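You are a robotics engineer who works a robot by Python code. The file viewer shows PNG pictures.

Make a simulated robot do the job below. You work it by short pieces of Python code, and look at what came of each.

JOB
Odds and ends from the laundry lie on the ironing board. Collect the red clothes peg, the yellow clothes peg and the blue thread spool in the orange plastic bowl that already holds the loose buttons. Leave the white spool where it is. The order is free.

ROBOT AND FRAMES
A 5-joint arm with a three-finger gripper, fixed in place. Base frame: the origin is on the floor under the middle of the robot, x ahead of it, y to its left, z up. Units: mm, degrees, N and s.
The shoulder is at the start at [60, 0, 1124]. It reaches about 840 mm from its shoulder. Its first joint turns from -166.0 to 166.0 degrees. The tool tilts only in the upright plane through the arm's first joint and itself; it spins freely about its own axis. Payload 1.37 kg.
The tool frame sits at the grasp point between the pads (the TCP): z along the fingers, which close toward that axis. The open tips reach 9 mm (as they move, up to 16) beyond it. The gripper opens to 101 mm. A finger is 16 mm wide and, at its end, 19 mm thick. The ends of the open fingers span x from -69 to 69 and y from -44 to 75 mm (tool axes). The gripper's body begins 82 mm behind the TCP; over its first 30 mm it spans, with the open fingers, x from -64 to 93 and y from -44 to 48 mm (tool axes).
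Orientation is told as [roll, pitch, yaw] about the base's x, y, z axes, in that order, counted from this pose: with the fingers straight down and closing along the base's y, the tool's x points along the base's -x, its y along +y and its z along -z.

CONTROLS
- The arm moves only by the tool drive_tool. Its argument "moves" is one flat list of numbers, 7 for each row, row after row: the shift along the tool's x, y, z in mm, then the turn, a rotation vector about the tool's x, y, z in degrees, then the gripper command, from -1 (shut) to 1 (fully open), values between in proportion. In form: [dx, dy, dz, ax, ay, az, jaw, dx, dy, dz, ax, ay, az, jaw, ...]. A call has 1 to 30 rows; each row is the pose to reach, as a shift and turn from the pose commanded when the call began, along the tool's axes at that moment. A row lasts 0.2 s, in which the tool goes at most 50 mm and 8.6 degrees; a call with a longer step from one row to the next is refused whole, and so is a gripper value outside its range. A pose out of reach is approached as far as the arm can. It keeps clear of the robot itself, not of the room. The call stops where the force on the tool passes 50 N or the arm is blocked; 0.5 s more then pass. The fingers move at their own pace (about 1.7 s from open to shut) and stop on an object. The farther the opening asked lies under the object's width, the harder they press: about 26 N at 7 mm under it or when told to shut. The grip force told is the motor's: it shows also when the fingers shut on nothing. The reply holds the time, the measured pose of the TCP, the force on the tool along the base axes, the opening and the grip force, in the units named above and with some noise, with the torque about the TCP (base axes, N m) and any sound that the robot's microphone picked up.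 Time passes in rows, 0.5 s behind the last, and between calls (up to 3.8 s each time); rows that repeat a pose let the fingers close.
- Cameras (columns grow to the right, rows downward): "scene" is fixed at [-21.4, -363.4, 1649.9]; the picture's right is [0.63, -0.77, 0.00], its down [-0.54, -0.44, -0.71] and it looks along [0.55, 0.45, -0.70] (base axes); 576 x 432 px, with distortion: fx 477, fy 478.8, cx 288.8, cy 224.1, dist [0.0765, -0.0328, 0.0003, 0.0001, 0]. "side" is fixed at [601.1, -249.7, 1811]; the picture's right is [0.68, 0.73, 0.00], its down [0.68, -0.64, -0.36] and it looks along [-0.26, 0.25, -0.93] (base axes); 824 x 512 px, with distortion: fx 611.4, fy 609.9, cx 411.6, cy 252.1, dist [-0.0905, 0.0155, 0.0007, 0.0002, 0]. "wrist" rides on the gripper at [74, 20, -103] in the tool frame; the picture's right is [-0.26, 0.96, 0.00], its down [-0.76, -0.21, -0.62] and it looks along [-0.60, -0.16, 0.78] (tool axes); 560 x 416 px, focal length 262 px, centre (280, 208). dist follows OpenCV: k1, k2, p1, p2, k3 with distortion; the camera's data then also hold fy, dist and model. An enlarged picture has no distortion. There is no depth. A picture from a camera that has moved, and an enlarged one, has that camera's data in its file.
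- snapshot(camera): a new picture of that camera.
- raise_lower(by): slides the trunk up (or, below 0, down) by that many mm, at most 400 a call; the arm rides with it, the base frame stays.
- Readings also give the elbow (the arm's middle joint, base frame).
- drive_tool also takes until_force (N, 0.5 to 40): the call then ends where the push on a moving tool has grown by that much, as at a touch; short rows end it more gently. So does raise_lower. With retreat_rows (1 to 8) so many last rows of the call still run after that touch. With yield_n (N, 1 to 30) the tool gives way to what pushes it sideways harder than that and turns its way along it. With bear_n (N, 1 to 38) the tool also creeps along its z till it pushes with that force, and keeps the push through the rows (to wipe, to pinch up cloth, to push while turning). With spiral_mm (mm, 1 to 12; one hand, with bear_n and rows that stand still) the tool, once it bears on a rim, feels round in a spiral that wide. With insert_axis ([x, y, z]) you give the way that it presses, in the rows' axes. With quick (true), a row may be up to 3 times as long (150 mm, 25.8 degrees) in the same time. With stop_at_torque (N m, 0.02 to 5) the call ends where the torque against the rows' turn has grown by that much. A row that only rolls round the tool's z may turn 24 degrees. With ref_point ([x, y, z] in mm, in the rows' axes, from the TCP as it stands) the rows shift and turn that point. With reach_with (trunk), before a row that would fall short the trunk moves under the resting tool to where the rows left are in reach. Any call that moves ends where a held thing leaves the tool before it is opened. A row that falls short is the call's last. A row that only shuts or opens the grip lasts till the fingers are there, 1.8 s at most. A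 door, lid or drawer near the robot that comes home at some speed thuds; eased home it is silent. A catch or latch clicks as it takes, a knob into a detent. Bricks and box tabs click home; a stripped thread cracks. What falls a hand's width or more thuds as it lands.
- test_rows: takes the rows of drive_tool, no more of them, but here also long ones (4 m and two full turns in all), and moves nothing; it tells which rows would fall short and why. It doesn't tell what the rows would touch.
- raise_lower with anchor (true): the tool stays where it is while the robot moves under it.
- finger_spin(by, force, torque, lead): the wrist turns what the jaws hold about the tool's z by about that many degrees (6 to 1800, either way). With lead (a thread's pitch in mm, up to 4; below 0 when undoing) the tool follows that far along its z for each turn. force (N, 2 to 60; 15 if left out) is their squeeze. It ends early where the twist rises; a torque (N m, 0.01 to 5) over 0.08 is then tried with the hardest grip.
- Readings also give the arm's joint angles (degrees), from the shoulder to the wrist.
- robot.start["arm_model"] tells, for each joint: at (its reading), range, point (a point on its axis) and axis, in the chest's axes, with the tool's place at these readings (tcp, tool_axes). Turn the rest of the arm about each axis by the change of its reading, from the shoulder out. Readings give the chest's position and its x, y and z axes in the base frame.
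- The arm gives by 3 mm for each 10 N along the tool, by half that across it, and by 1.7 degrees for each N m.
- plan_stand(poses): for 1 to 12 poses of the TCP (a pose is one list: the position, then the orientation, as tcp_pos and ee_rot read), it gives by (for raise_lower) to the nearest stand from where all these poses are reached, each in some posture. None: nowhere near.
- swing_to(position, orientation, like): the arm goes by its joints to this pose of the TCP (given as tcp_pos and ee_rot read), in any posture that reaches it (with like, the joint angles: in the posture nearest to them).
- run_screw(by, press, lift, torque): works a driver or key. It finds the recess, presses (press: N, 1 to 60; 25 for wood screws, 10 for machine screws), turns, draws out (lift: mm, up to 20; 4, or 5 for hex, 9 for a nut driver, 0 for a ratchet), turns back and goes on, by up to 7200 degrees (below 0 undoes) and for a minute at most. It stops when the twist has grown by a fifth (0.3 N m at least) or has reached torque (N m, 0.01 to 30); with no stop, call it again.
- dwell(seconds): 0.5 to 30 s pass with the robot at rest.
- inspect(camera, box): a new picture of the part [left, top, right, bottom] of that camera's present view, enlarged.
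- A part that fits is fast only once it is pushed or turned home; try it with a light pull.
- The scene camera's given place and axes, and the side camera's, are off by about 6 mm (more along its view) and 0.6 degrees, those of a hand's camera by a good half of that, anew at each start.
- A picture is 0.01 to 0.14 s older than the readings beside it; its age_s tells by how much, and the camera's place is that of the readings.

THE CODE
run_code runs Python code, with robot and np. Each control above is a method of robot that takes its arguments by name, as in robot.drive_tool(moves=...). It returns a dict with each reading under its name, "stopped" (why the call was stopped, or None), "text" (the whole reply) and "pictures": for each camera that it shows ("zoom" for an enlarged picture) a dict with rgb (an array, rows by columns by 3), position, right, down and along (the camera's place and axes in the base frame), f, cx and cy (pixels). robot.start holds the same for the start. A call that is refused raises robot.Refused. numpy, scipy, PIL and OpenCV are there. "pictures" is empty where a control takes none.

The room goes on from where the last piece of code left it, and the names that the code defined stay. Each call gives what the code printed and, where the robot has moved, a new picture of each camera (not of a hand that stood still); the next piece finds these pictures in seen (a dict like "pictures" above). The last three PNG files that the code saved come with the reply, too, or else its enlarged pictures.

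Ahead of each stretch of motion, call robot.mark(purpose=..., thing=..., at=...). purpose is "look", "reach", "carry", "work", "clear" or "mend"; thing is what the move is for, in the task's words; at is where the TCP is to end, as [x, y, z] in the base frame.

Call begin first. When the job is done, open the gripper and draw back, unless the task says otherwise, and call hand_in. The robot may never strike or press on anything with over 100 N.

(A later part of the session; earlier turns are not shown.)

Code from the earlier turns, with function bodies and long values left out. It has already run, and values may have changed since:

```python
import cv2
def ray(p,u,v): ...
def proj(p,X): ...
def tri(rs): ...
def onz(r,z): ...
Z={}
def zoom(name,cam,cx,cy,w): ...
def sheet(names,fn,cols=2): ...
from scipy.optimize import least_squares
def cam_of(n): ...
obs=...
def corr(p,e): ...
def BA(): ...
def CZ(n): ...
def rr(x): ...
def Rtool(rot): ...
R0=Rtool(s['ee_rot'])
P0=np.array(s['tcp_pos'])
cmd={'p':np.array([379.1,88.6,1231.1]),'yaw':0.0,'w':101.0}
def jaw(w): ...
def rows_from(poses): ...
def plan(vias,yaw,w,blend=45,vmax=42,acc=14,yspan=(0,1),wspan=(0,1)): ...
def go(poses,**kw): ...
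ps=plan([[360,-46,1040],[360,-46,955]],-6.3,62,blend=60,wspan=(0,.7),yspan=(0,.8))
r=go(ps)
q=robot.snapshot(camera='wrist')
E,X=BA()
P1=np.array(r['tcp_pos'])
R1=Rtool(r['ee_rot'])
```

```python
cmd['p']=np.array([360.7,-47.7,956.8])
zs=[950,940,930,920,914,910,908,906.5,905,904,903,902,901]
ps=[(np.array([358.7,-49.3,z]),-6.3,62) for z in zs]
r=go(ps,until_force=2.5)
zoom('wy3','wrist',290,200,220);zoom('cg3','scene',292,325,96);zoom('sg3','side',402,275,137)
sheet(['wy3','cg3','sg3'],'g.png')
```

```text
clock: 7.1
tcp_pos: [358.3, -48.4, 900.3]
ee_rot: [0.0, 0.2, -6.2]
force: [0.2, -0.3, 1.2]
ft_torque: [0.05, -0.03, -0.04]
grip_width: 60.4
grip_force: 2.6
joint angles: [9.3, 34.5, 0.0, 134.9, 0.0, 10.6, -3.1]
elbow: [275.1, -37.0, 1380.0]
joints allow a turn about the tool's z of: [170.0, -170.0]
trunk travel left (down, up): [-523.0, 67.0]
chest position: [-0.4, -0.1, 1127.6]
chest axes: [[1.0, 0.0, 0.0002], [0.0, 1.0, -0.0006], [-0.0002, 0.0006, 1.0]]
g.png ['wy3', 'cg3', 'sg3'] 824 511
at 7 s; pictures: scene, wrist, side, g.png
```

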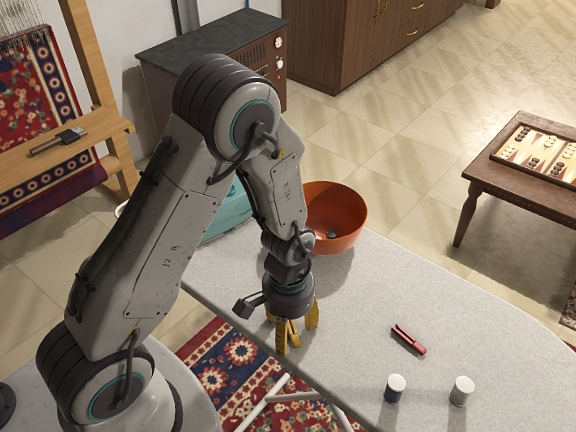

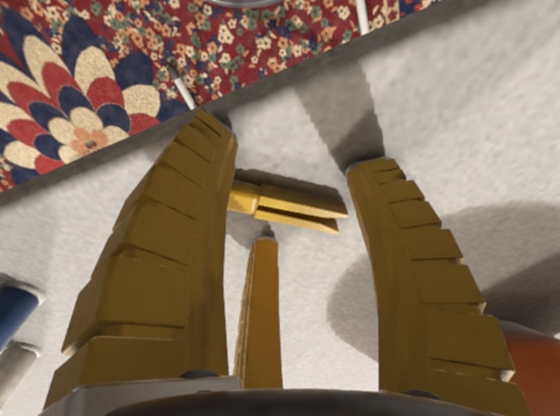

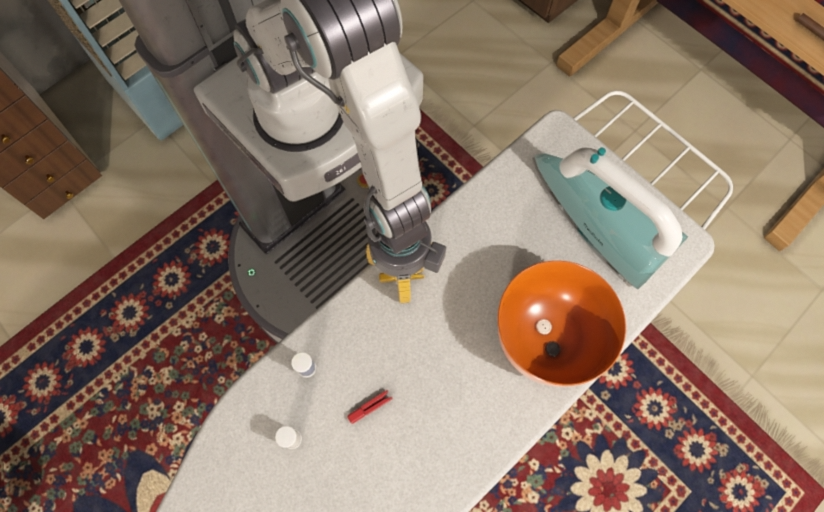

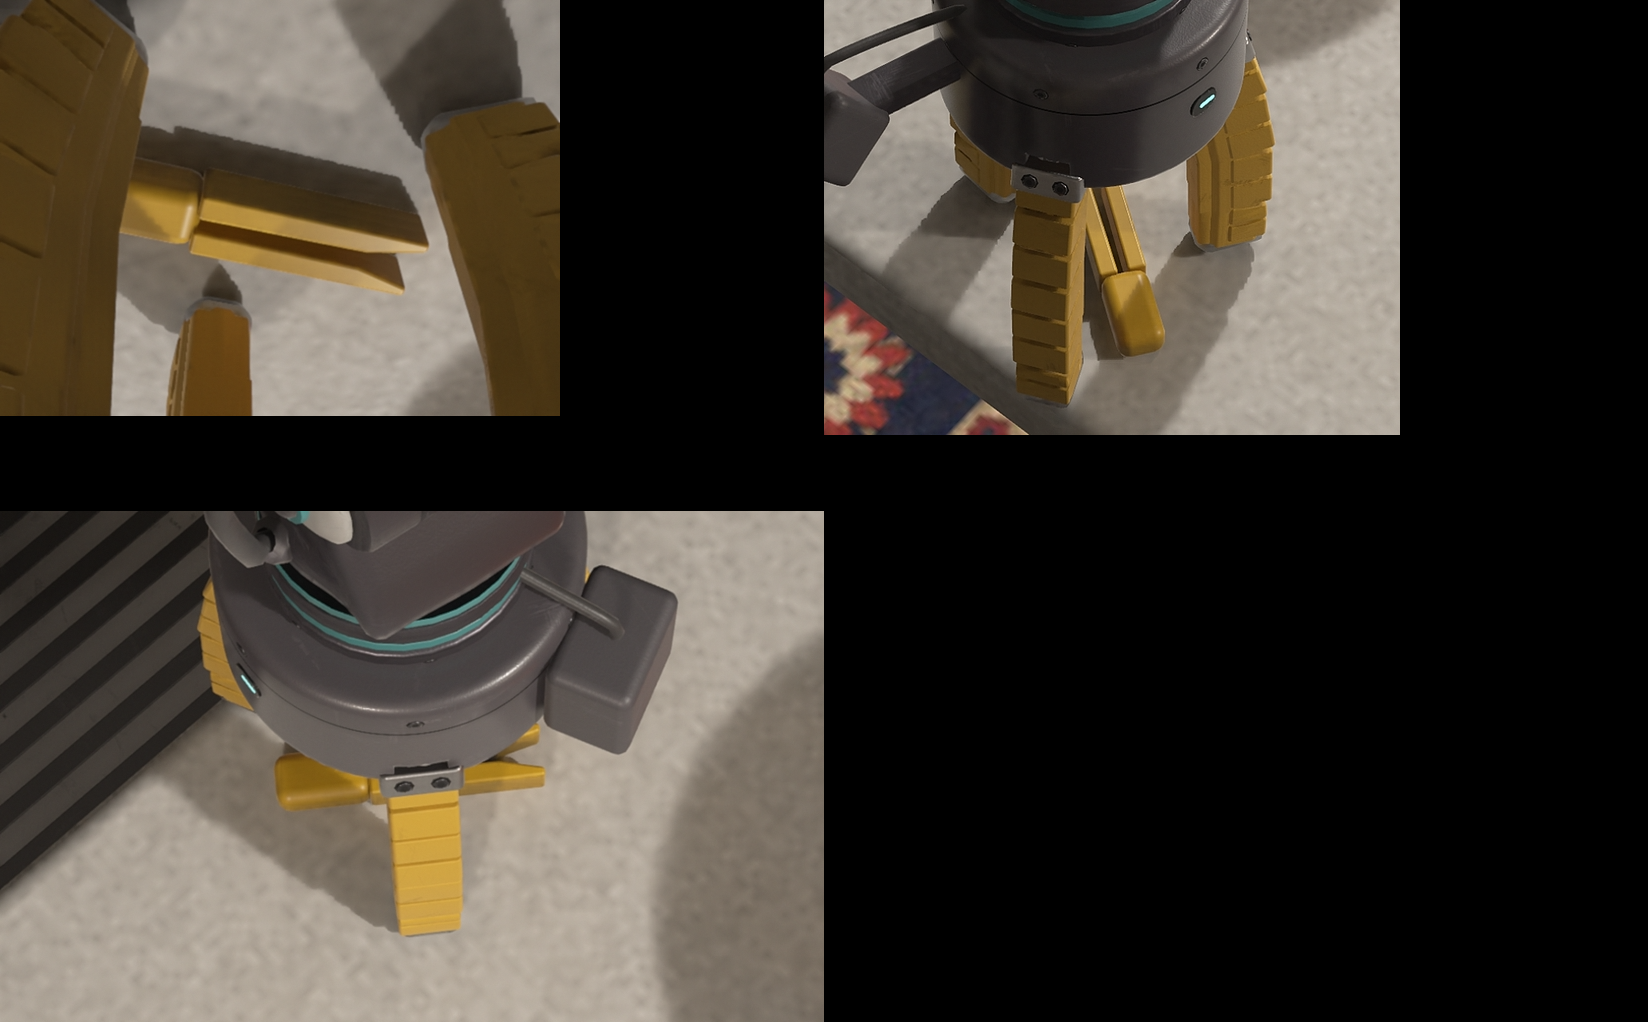

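```python
r=go([(cmd['p'].copy(),-6.3,14)])
zoom('wy3','wrist',290,200,220);zoom('cg3','scene',292,325,96)
sheet(['wy3','cg3'],'g.png')
```

```text
clock: 8.1
tcp_pos: [358.4, -48.1, 899.3]
ee_rot: [-0.1, 0.0, -6.1]
force: [0.3, 0.4, 0.4]
mean force: [0.35, 0.96, 2.6]
ft_torque: [-0.01, 0.03, 0.0]
grip_width: 45.6
grip_force: 3.7
joint angles: [9.1, 34.4, 0.0, 135.1, 0.0, 10.5, -2.9]
elbow: [274.2, -36.9, 1380.9]
joints allow a turn about the tool's z of: [170.0, -170.0]
trunk travel left (down, up): [-523.0, 67.0]
chest position: [-0.5, 0.2, 1127.6]
chest axes: [[1.0, 0.0001, 0.0003], [-0.0001, 1.0, -0.0008], [-0.0003, 0.0008, 1.0]]
stopped in row 1: the held thing left the tool; the commanded pose is now the measured one
g.png ['wy3', 'cg3'] 576 435
at 8 s; pictures: scene, wrist, side, g.png
```

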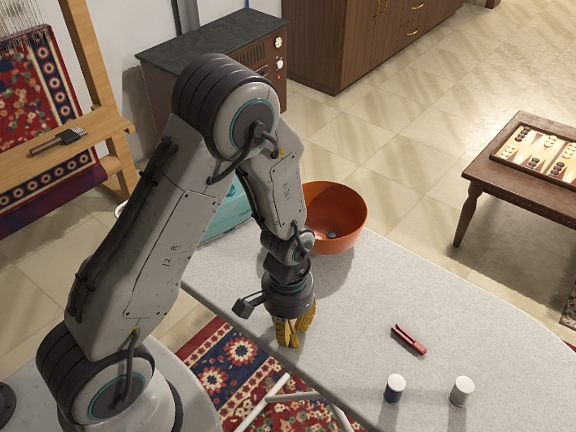

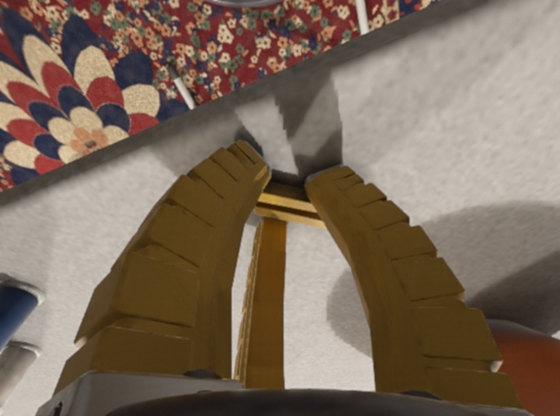

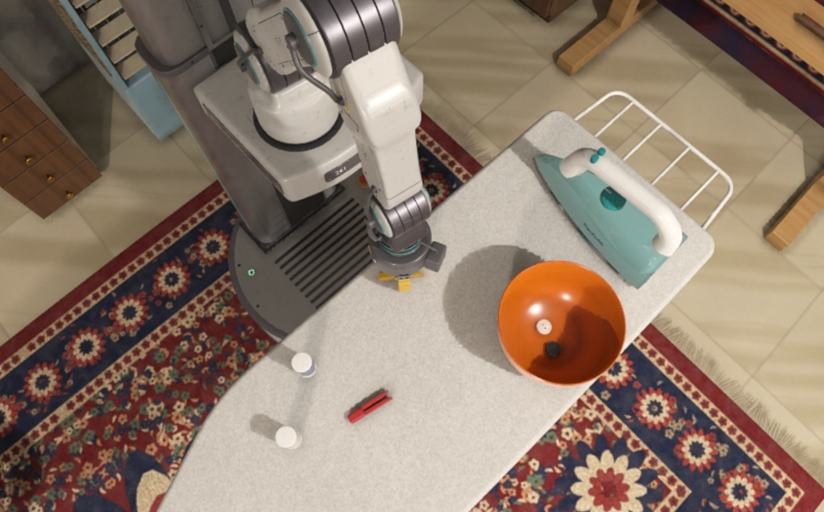

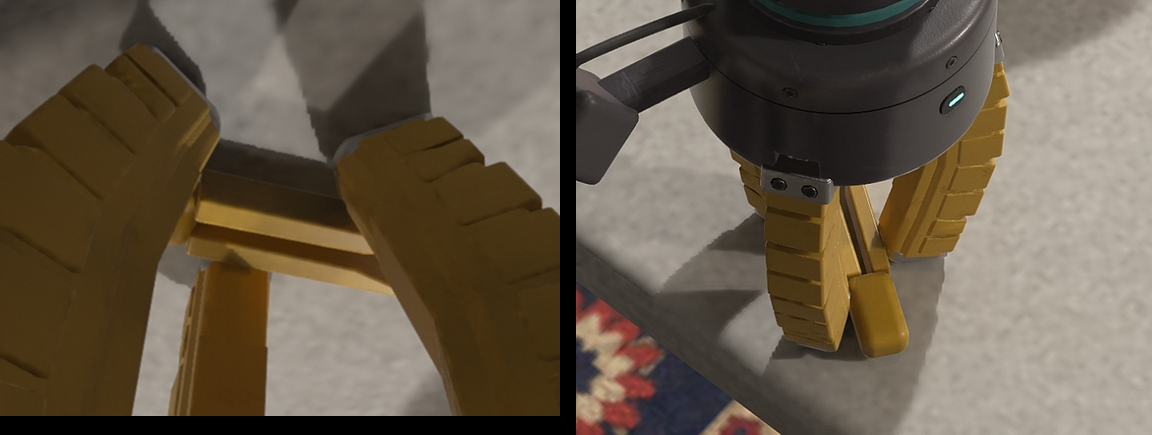

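```python
r=go([(cmd['p'].copy(),cmd['yaw'],14)])
zoom('wy3','wrist',290,200,220);zoom('cg3','scene',292,325,96)
sheet(['wy3','cg3'],'g.png')
```

```text
clock: 8.6
tcp_pos: [358.6, -46.9, 902.3]
ee_rot: [0.0, -0.1, -6.1]
force: [-0.6, -1.1, 2.0]
mean force: [0.07, -0.43, 1.5]
ft_torque: [-0.04, -0.01, -0.01]
grip_width: 17.9
grip_force: 18.2
joint angles: [9.1, 34.3, 0.0, 135.0, 0.0, 10.7, -2.9]
elbow: [276.9, -33.9, 1382.4]
joints allow a turn about the tool's z of: [170.0, -170.0]
trunk travel left (down, up): [-523.0, 67.0]
chest position: [-0.5, -0.2, 1127.6]
chest axes: [[1.0, -0.0001, 0.0002], [0.0001, 1.0, -0.0005], [-0.0002, 0.0005, 1.0]]
g.png ['wy3', 'cg3'] 576 435
at 9 s; pictures: scene, wrist, side, g.png
```

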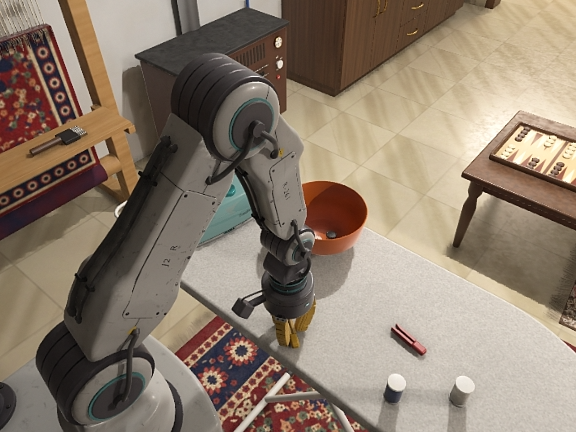

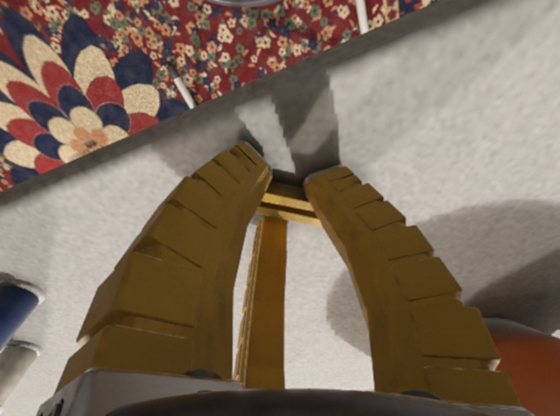

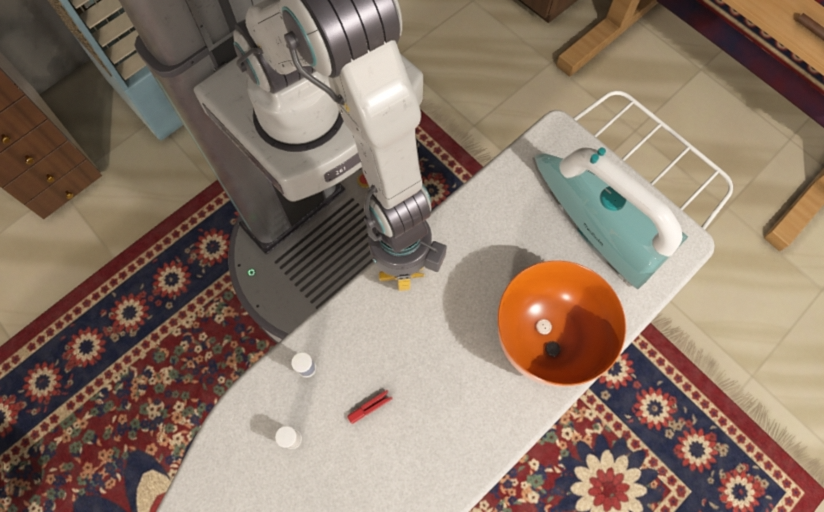

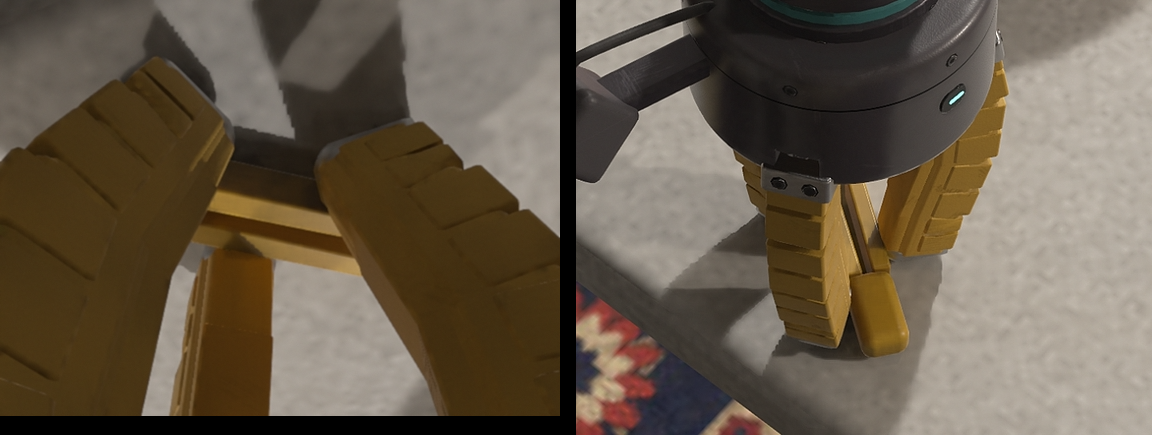

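```python
so=least_squares(rr,[590,50,980,85],loss='soft_l1');BW=so.x;print(BW)
for n in ('sbowl','cbowl','wbowl'):
    im=Z[n]['rgb'].astype(np.float32);g=np.log(im[...,0]+im[...,1]+5)
    h=cv2.GaussianBlur(g,(0,0),2.5)-cv2.GaussianBlur(g,(0,0),9)
    o=np.repeat(np.clip(128+h*5000,0,255).astype(np.uint8)[...,None],3,2).copy()
    for rad,z,c in ((30,889,(255,0,0)),(45,892,(0,255,0)),(70,915,(0,0,255)),(BW[3],BW[2],(255,255,0))):
        for t in np.linspace(0,2*np.pi,24):
            u,v=proj(CZ(n),[BW[0]+rad*np.cos(t),BW[1]+rad*np.sin(t),z])[0];cv2.circle(o,(int(u),int(v)),2,c,-1)
    Z[n+'_']={'rgb':o}
sheet(['sbowl_','cbowl_','wbowl_'],'b.png')
```

```text
[594.71481331  49.14448579 976.0857103   91.29392703]
b.png ['sbowl_', 'cbowl_', 'wbowl_'] 824 511
at 9 s; pictures: b.png
```

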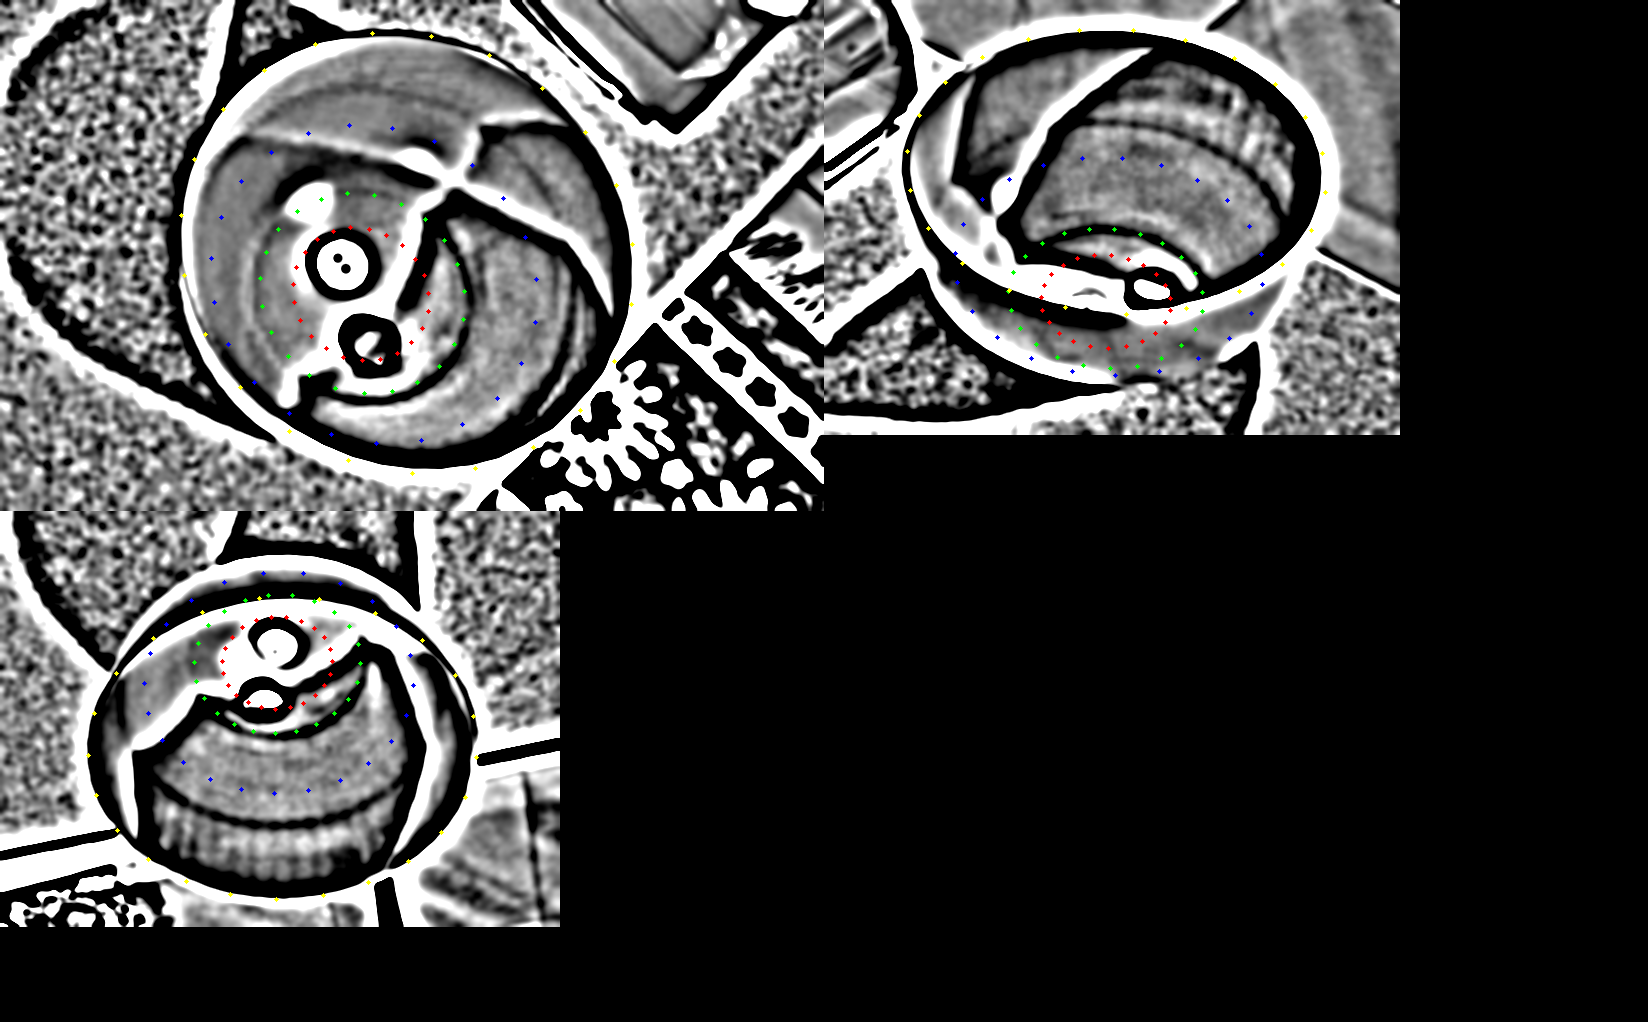

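```python
cmd['p']=np.array([358.4,-47.8,900.6]);cmd['yaw']=-6.15
robot.mark(purpose='carry',thing='yellow clothes peg',at=[583.5,32,913])
ps=plan([[364,-46,1020],[583.5,32,1025],[583.5,32,938]],-85,14,blend=65,yspan=(.06,.88))
print(len(ps));print(np.array([np.r_[p,y] for p,y,w in ps]).round())
r=go(ps)
zoom('wbowl2','wrist',290,180,260);zoom('sbowl2','side',562,323,230);zoom('cbowl2','scene',323,215,120)
sheet(['wbowl2','cbowl2','sbowl2'],'g.png')
```

```text
15
[[ 359.  -48.  907.   -6.]
 [ 360.  -47.  927.   -7.]
 [ 361.  -47.  958.  -15.]
 [ 369.  -44.  990.  -23.]
 [ 390.  -37. 1013.  -31.]
 [ 419.  -26. 1021.  -39.]
 [ 450.  -15. 1022.  -47.]
 [ 481.   -5. 1023.  -55.]
 [ 511.    6. 1023.  -63.]
 [ 542.   17. 1022.  -71.]
 [ 569.   27. 1008.  -79.]
 [ 582.   31.  980.  -85.]
 [ 584.   32.  957.  -85.]
 [ 584.   32.  943.  -85.]
 [ 584.   32.  938.  -85.]]
clock: 12.3
tcp_pos: [584.2, 32.4, 937.9]
ee_rot: [-0.1, 0.0, -84.9]
force: [-0.5, -0.7, -0.7]
ft_torque: [-0.02, 0.02, -0.05]
grip_width: 17.5
grip_force: 18.8
joint angles: [-3.5, 53.6, 0.0, 72.9, 0.0, 53.6, 88.4]
elbow: [351.0, 17.8, 1297.1]
joints allow a turn about the tool's z of: [80.0, -260.0]
trunk travel left (down, up): [-523.0, 67.0]
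chest position: [0.1, 0.3, 1128.5]
chest axes: [[1.0, 0.0, -0.0004], [0.0, 1.0, -0.0008], [0.0004, 0.0008, 1.0]]
g.png ['wbowl2', 'cbowl2', 'sbowl2'] 824 511
at 12 s; pictures: scene, wrist, side, g.png
```

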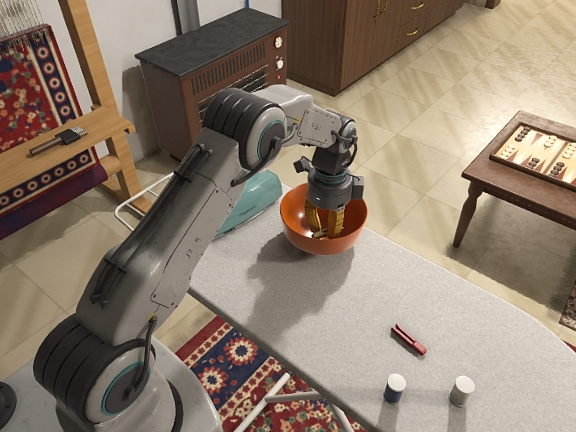

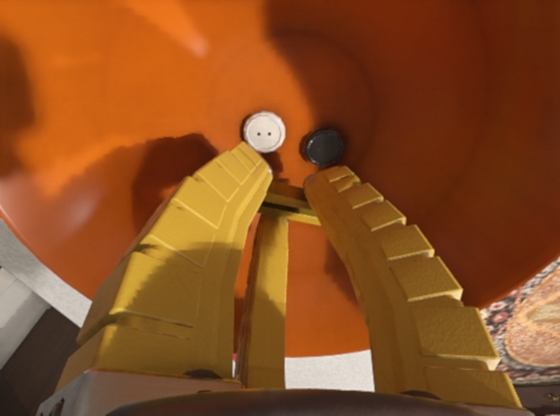

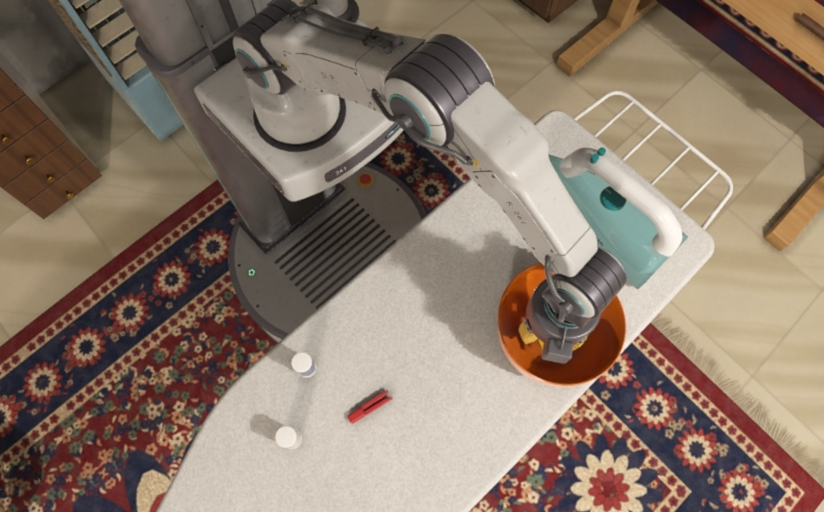

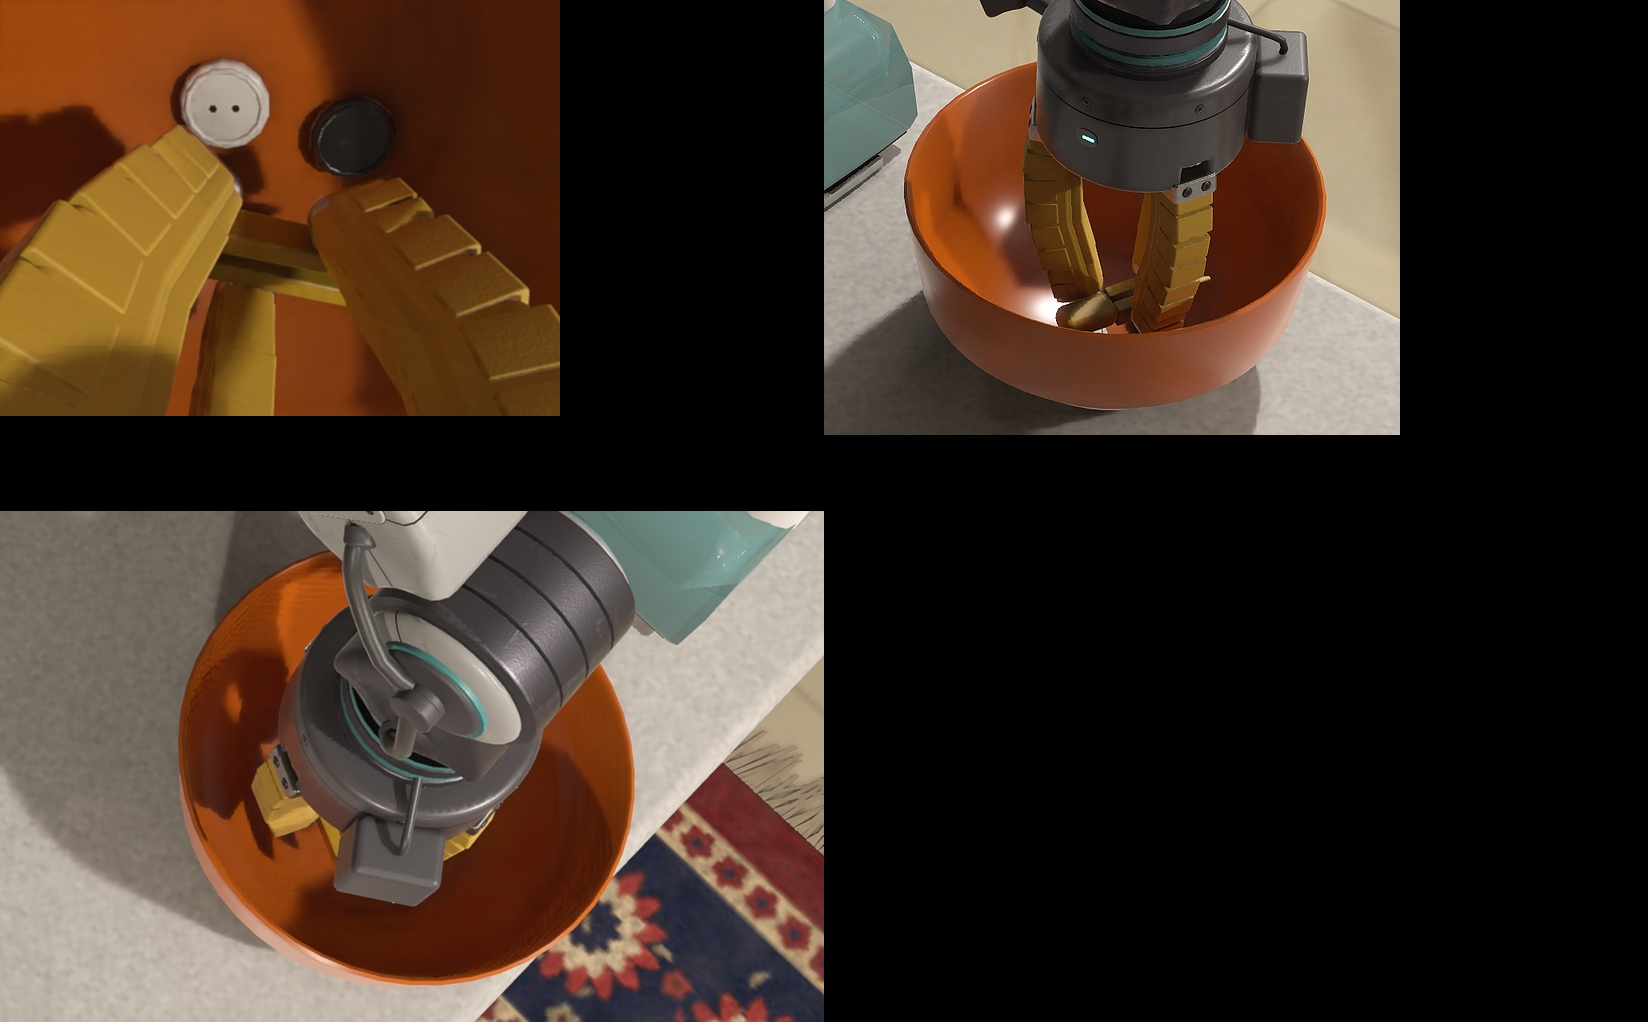

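```python
obs['wbut'].append(('wbowl2',224,108));obs['kbut'].append(('wbowl2',352,141))
E,X=BA()
so=least_squares(rr,[590,50,980,85],loss='soft_l1');BW=so.x;print(BW)
W=corr(seen['wrist'],E['wrist'])
for uv in ((300,34),(370,100),(350,52),(212,90)):
    p=onz(ray(W,*uv),X['wbut'][2]-4);print(p.round(1),np.linalg.norm(p[:2]-BW[:2]))
print(np.linalg.norm(onz(ray(CZ('wbowl2'),180,106),X['wbut'][2])-onz(ray(CZ('wbowl2'),269,106),X['wbut'][2])))
```

```text
cost 9.707868444739242 maxres 1.2427446961522086
[[-0.98  0.7  -7.47 -0.41  0.06 -0.04]
 [-1.94 -4.57 -2.13  0.04 -0.15 -0.23]
 [ 0.24 -2.22  1.47 -0.14  0.06 -0.17]]
yt1 [381.7 -18.8 896. ] [0.7 0.6 2.6]
yt2 [391.8 -26.2 896.3] [0.7 0.6 2.5]
yh [352.  -69.8 897.8] [0.7 0.7 2.6]
bt [ 375.5 -256.6  937.3] [0.7 0.7 2.5]
wt [ 441.8 -340.5  937.6] [0.8 0.7 2.5]
wbut [579.1  53.3 894.4] [0.8 0.5 2.7]
kbut [612.   37.6 894.1] [0.7 0.5 2.7]
rt1 [ 485.8 -190.5  898.3] [0.7 0.6 2.7]
rt2 [ 498.3 -192.7  897.9] [0.7 0.6 2.7]
rh [ 481.  -248.6  897.7] [0.8 0.6 2.7]
yn [359.4 -59.9 897.1] [0.7 0.7 2.5]
[594.0956741   50.85700461 976.40950832  91.28183804]
[605.6  96.2 890.4] 46.77225937924442
[639.   60.1 890.4] 45.806279813546055
[628.6  84.7 890.4] 48.32287183922459
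[556.8  79.8 890.4] 47.22298156224451
23.440786523075214
at 12 s; pictures: none, as the robot has not moved
```

```python
r=go([(np.array([583.5,32.3,z]),-85,14) for z in (931,924,919,916,914,912.5,911.5)],until_force=2.5)
robot.mark(purpose='clear',thing='yellow clothes peg',at=[float(v) for v in cmd['p']])
r=go([(cmd['p'].copy(),cmd['yaw'],31)])
zoom('wbowl3','wrist',290,180,260);sheet(['wbowl3'],'g.png',1)
```

```text
clock: 14.2
tcp_pos: [583.0, 32.1, 912.7]
ee_rot: [-0.1, 0.0, -84.9]
force: [0.0, -1.1, -1.1]
ft_torque: [0.0, -0.03, 0.01]
grip_width: 17.5
grip_force: 19.1
joint angles: [-3.4, 55.9, 0.0, 73.8, 0.0, 50.3, 88.3]
elbow: [361.1, 20.5, 1283.7]
joints allow a turn about the tool's z of: [80.0, -260.0]
trunk travel left (down, up): [-523.0, 67.0]
chest position: [0.1, 0.3, 1128.5]
chest axes: [[1.0, 0.0, -0.0004], [0.0, 1.0, -0.0008], [0.0004, 0.0008, 1.0]]
clock: 15.2
tcp_pos: [584.0, 31.5, 912.5]
ee_rot: [-0.1, 0.0, -84.9]
force: [0.7, 0.3, -0.4]
mean force: [0.14, 0.1, 0.0]
ft_torque: [-0.02, 0.02, 0.0]
grip_width: 30.1
grip_force: 3.8
joint angles: [-3.5, 56.0, 0.0, 73.6, 0.0, 50.4, 88.4]
elbow: [361.1, 20.5, 1283.7]
joints allow a turn about the tool's z of: [80.0, -260.0]
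trunk travel left (down, up): [-523.0, 67.0]
chest position: [0.1, 0.3, 1128.5]
chest axes: [[1.0, 0.0, -0.0004], [0.0, 1.0, -0.0008], [0.0004, 0.0008, 1.0]]
g.png ['wbowl3'] 560 416
at 15 s; pictures: scene, wrist, side, g.png
```

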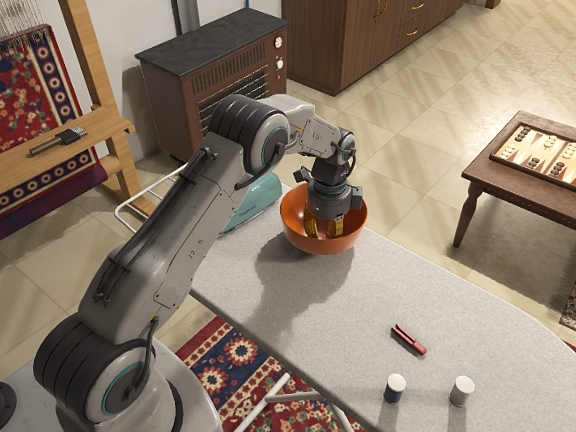

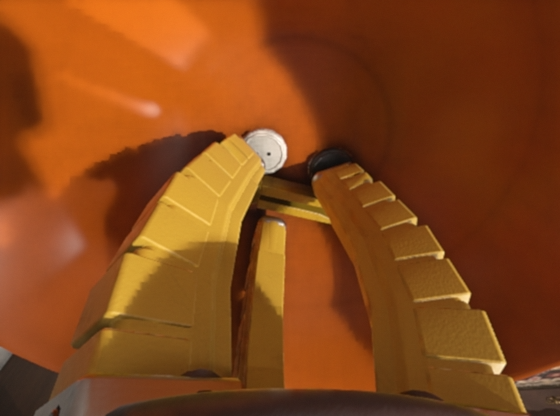

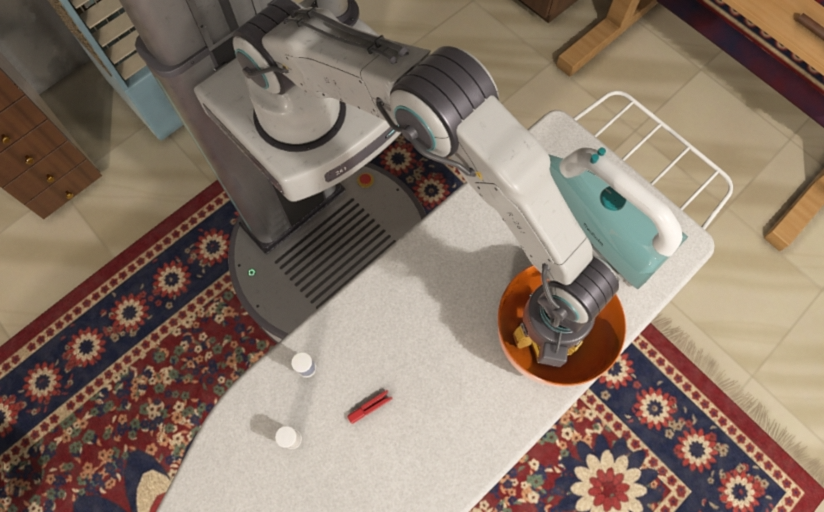

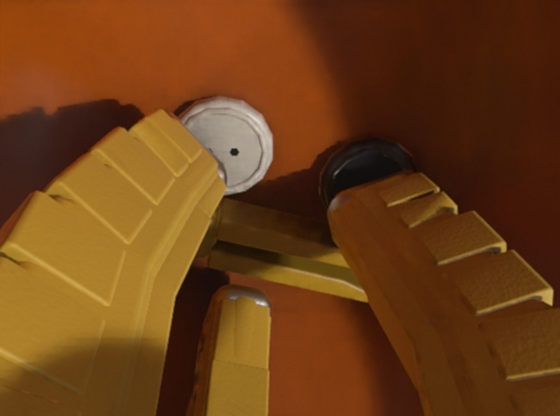

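```python
robot.mark(purpose='reach',thing='red clothes peg',at=[479,-226.5,902.5])
ps=plan([[583.5,32,1022],[479,-226.5,1015],[479,-226.5,925]],-101,58,blend=65,yspan=(.15,.85),wspan=(.2,.6))
print(len(ps));print(np.array([np.r_[p,y,w] for p,y,w in ps]).round())
r=go(ps)
zoom('wr2','wrist',290,180,220);zoom('cr2','scene',408,325,96);zoom('sr2','side',370,400,137)
sheet(['wr2','cr2','sr2'],'g.png')
for k in ('rt1','rt2','rh'):print(k,proj(CZ('wr2'),X[k]).round())
```

```text
14
[[ 584.   32.  918.  -85.   31.]
 [ 584.   32.  939.  -85.   31.]
 [ 583.   31.  973.  -85.   31.]
 [ 576.   13. 1009.  -87.   34.]
 [ 561.  -24. 1020.  -89.   40.]
 [ 545.  -62. 1019.  -92.   47.]
 [ 530. -101. 1018.  -94.   53.]
 [ 514. -140. 1017.  -96.   58.]
 [ 499. -178. 1016.  -98.   58.]
 [ 485. -212.  998. -100.   58.]
 [ 480. -225.  968. -101.   58.]
 [ 479. -226.  944. -101.   58.]
 [ 479. -226.  930. -101.   58.]
 [ 479. -226.  925. -101.   58.]]
clock: 18.8
tcp_pos: [478.1, -224.8, 925.1]
ee_rot: [0.0, -0.1, -100.7]
force: [0.1, 0.5, 0.9]
ft_torque: [0.01, 0.03, 0.01]
grip_width: 56.7
grip_force: 2.3
joint angles: [28.2, 47.5, 0.0, 90.4, 0.0, 42.0, 72.5]
elbow: [300.6, -128.6, 1324.0]
joints allow a turn about the tool's z of: [100.0, -240.0]
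trunk travel left (down, up): [-523.0, 67.0]
chest position: [-0.2, 0.1, 1128.8]
chest axes: [[1.0, 0.0, -0.0001], [0.0, 1.0, 0.0], [0.0001, 0.0, 1.0]]
g.png ['wr2', 'cr2', 'sr2'] 824 511
rt1 [[201.  45.]]
rt2 [[265.  25.]]
rh [[300. 269.]]
at 19 s; pictures: scene, wrist, side, g.png
```

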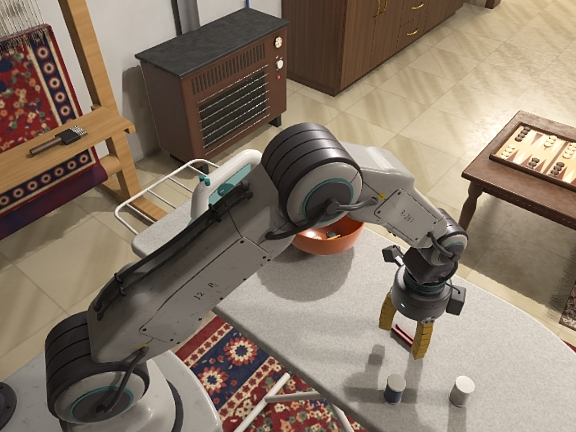

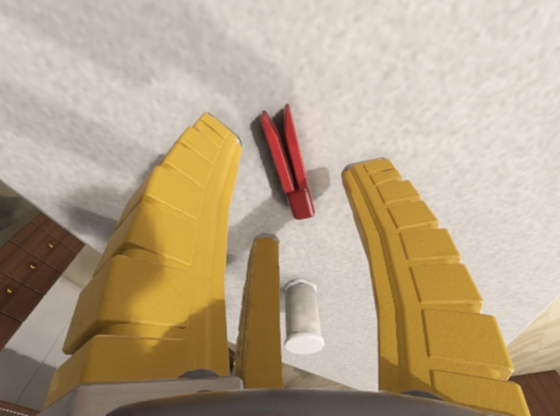

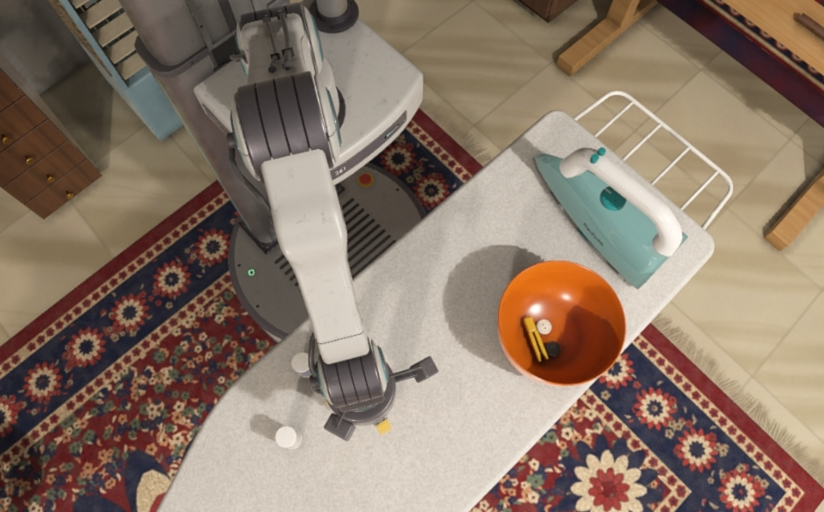

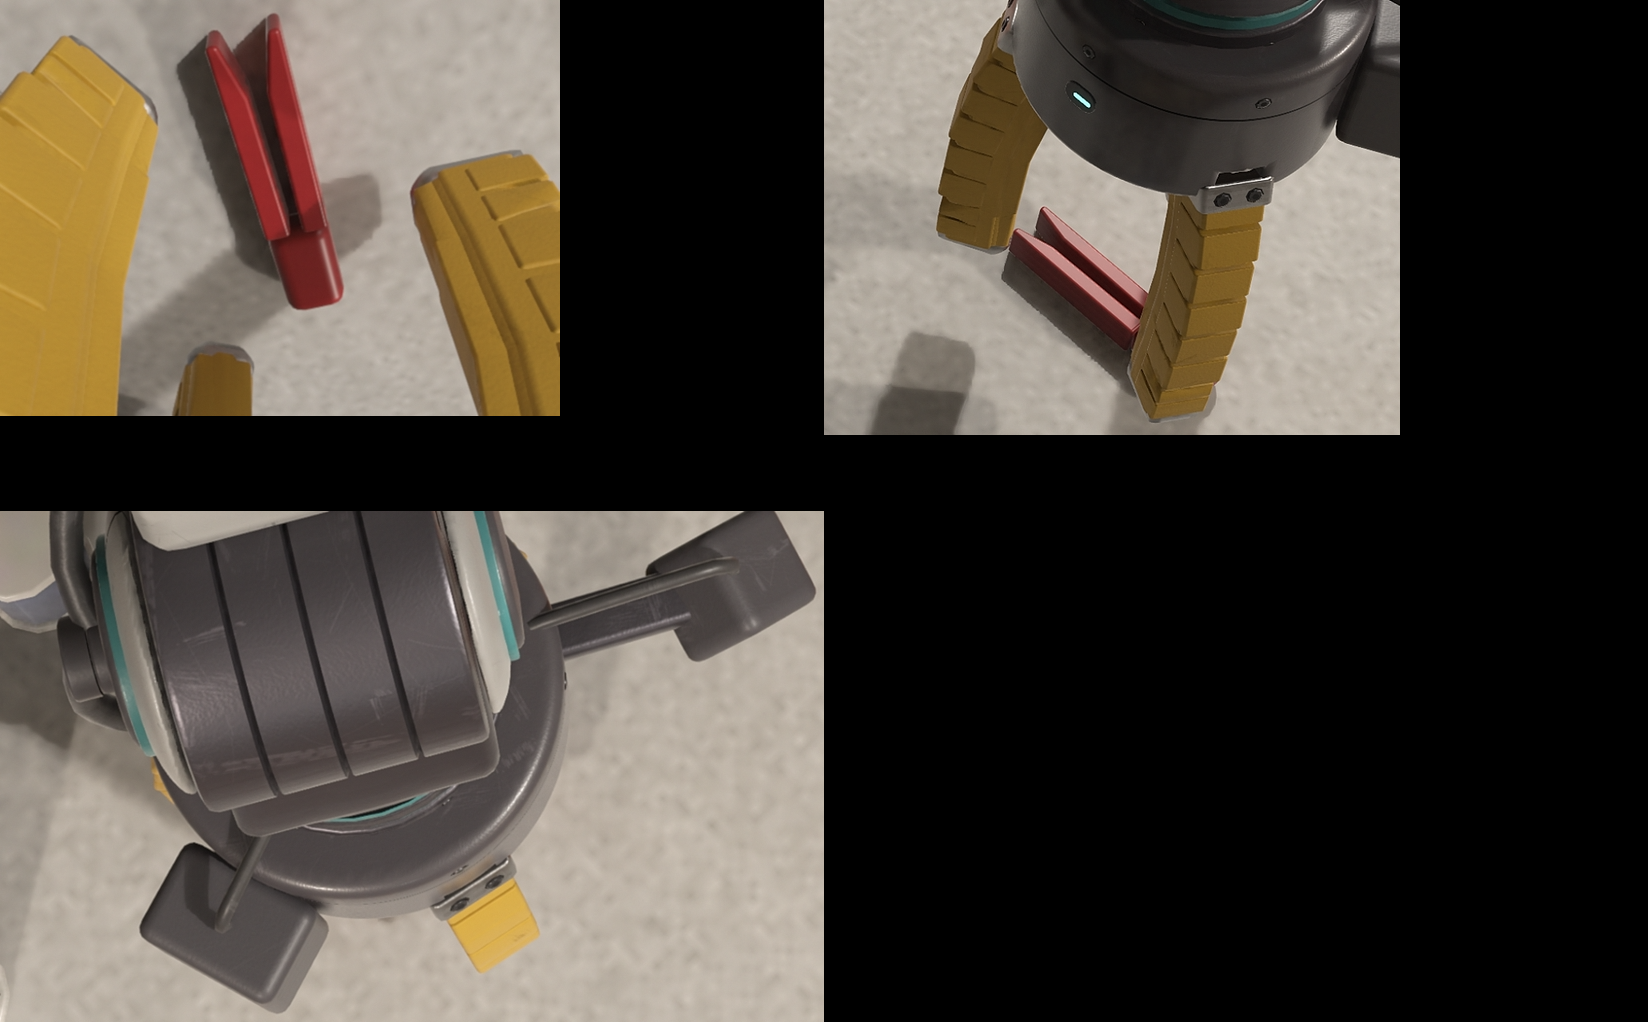

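```python
print([onz(ray(CZ('wr2'),*uv),897.5).round(1) for uv in ((214,35),(274,16),(302,238))])
ps=[(np.array([481,-226.3,z]),-101,58) for z in (918,910,905,902.5)]
ps.append((ps[-1][0],-101,14))
r=go(ps)
zoom('wr3','wrist',290,190,220);zoom('cr3','scene',408,330,96)
sheet(['wr3','cr3'],'g.png')
```

```text
[array([ 488.7, -190.2,  897.5]), array([ 500.4, -192. ,  897.5]), array([ 485.1, -240.6,  897.5])]
clock: 21.9
tcp_pos: [481.6, -225.2, 904.5]
ee_rot: [0.3, -0.2, -101.0]
force: [0.6, 0.3, 3.7]
ft_torque: [0.02, -0.05, 0.01]
grip_width: 15.7
grip_force: 18.4
joint angles: [28.2, 50.0, 0.0, 90.2, 0.0, 39.6, 72.8]
elbow: [309.1, -133.5, 1314.5]
joints allow a turn about the tool's z of: [100.0, -240.0]
trunk travel left (down, up): [-523.0, 67.0]
chest position: [-0.3, 0.4, 1128.9]
chest axes: [[1.0, 0.0001, 0.0], [-0.0001, 1.0, -0.0002], [0.0, 0.0002, 1.0]]
g.png ['wr3', 'cr3'] 576 435
at 22 s; pictures: scene, wrist, side, g.png
```

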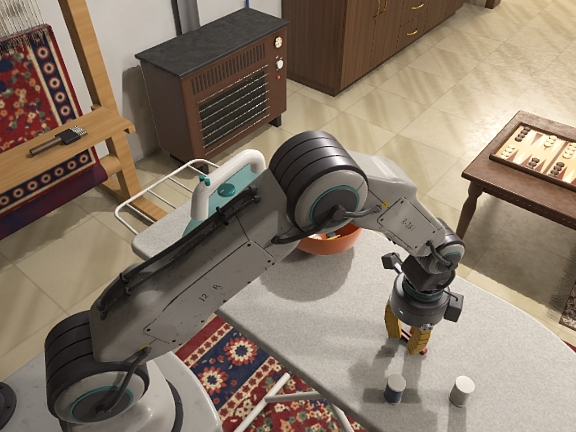

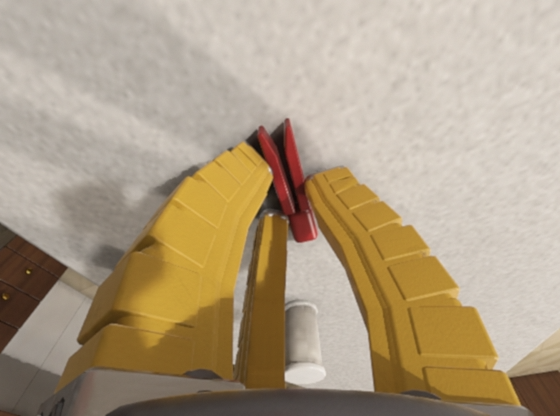

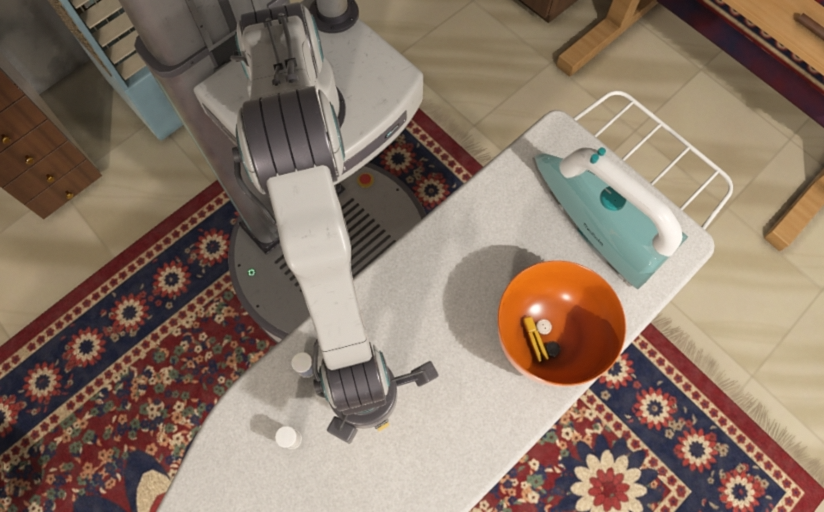

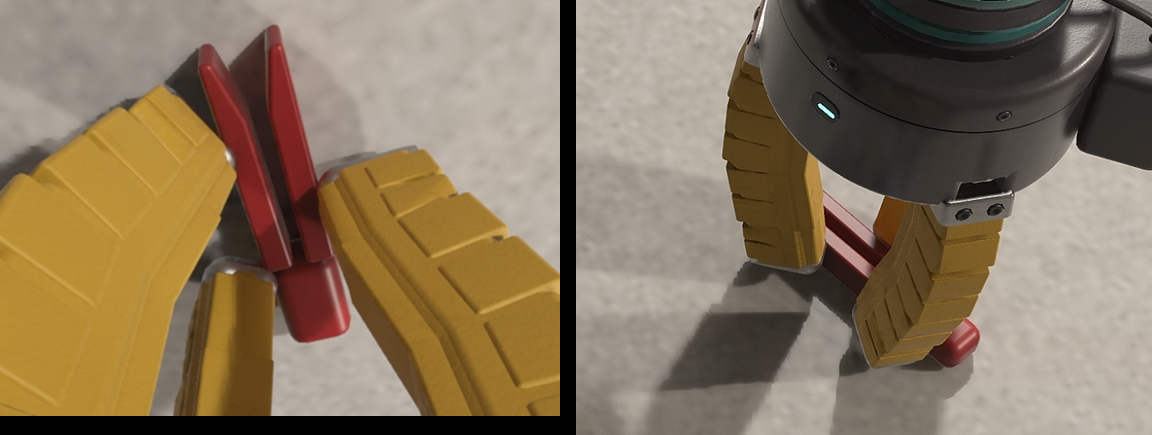

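```python
zoom('sbowl4','side',545,338,137)
u65=np.array([np.cos(np.radians(65)),np.sin(np.radians(65))])
T=np.array([594.3,50.8])-6.5*u65;print(T)
robot.mark(purpose='carry',thing='red clothes peg',at=[float(T[0]),float(T[1]),918])
cmd['w']=10
ps=plan([[483,-221,1020],[*T,1025],[*T,938]],-25,10,blend=65,yspan=(.08,.88))
print(len(ps));print(np.array([np.r_[p,y,w] for p,y,w in ps]).round())
r=go(ps)
zoom('wbowl4','wrist',290,180,260)
sheet(['wbowl4','sbowl4'],'g.png')
```

```text
[591.5529813   44.90899938]
15
[[ 481. -226.  909. -101.   10.]
 [ 481. -225.  930. -101.   10.]
 [ 482. -223.  964.  -95.   10.]
 [ 487. -211.  999.  -87.   10.]
 [ 499. -181. 1018.  -79.   10.]
 [ 514. -146. 1021.  -71.   10.]
 [ 528. -111. 1022.  -63.   10.]
 [ 542.  -75. 1023.  -55.   10.]
 [ 557.  -40. 1023.  -46.   10.]
 [ 571.   -5. 1023.  -38.   10.]
 [ 585.   28. 1010.  -30.   10.]
 [ 591.   43.  981.  -25.   10.]
 [ 592.   45.  957.  -25.   10.]
 [ 592.   45.  943.  -25.   10.]
 [ 592.   45.  938.  -25.   10.]]
clock: 23.1
tcp_pos: [481.8, -223.8, 959.5]
ee_rot: [0.2, -0.1, -96.7]
force: [0.3, 0.2, -0.8]
ft_torque: [0.02, -0.02, 0.01]
grip_width: 12.0
grip_force: 4.9
joint angles: [27.9, 43.9, 0.0, 89.0, 0.0, 47.0, 68.8]
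elbow: [290.0, -122.4, 1342.8]
joints allow a turn about the tool's z of: [100.0, -240.0]
trunk travel left (down, up): [-523.0, 67.0]
chest position: [-0.2, 0.1, 1128.8]
chest axes: [[1.0, 0.0, -0.0001], [0.0, 1.0, 0.0], [0.0001, 0.0, 1.0]]
stopped in row 3: the held thing left the tool; the commanded pose is now the measured one
g.png ['wbowl4', 'sbowl4'] 824 511
at 23 s; pictures: scene, wrist, side, g.png
```

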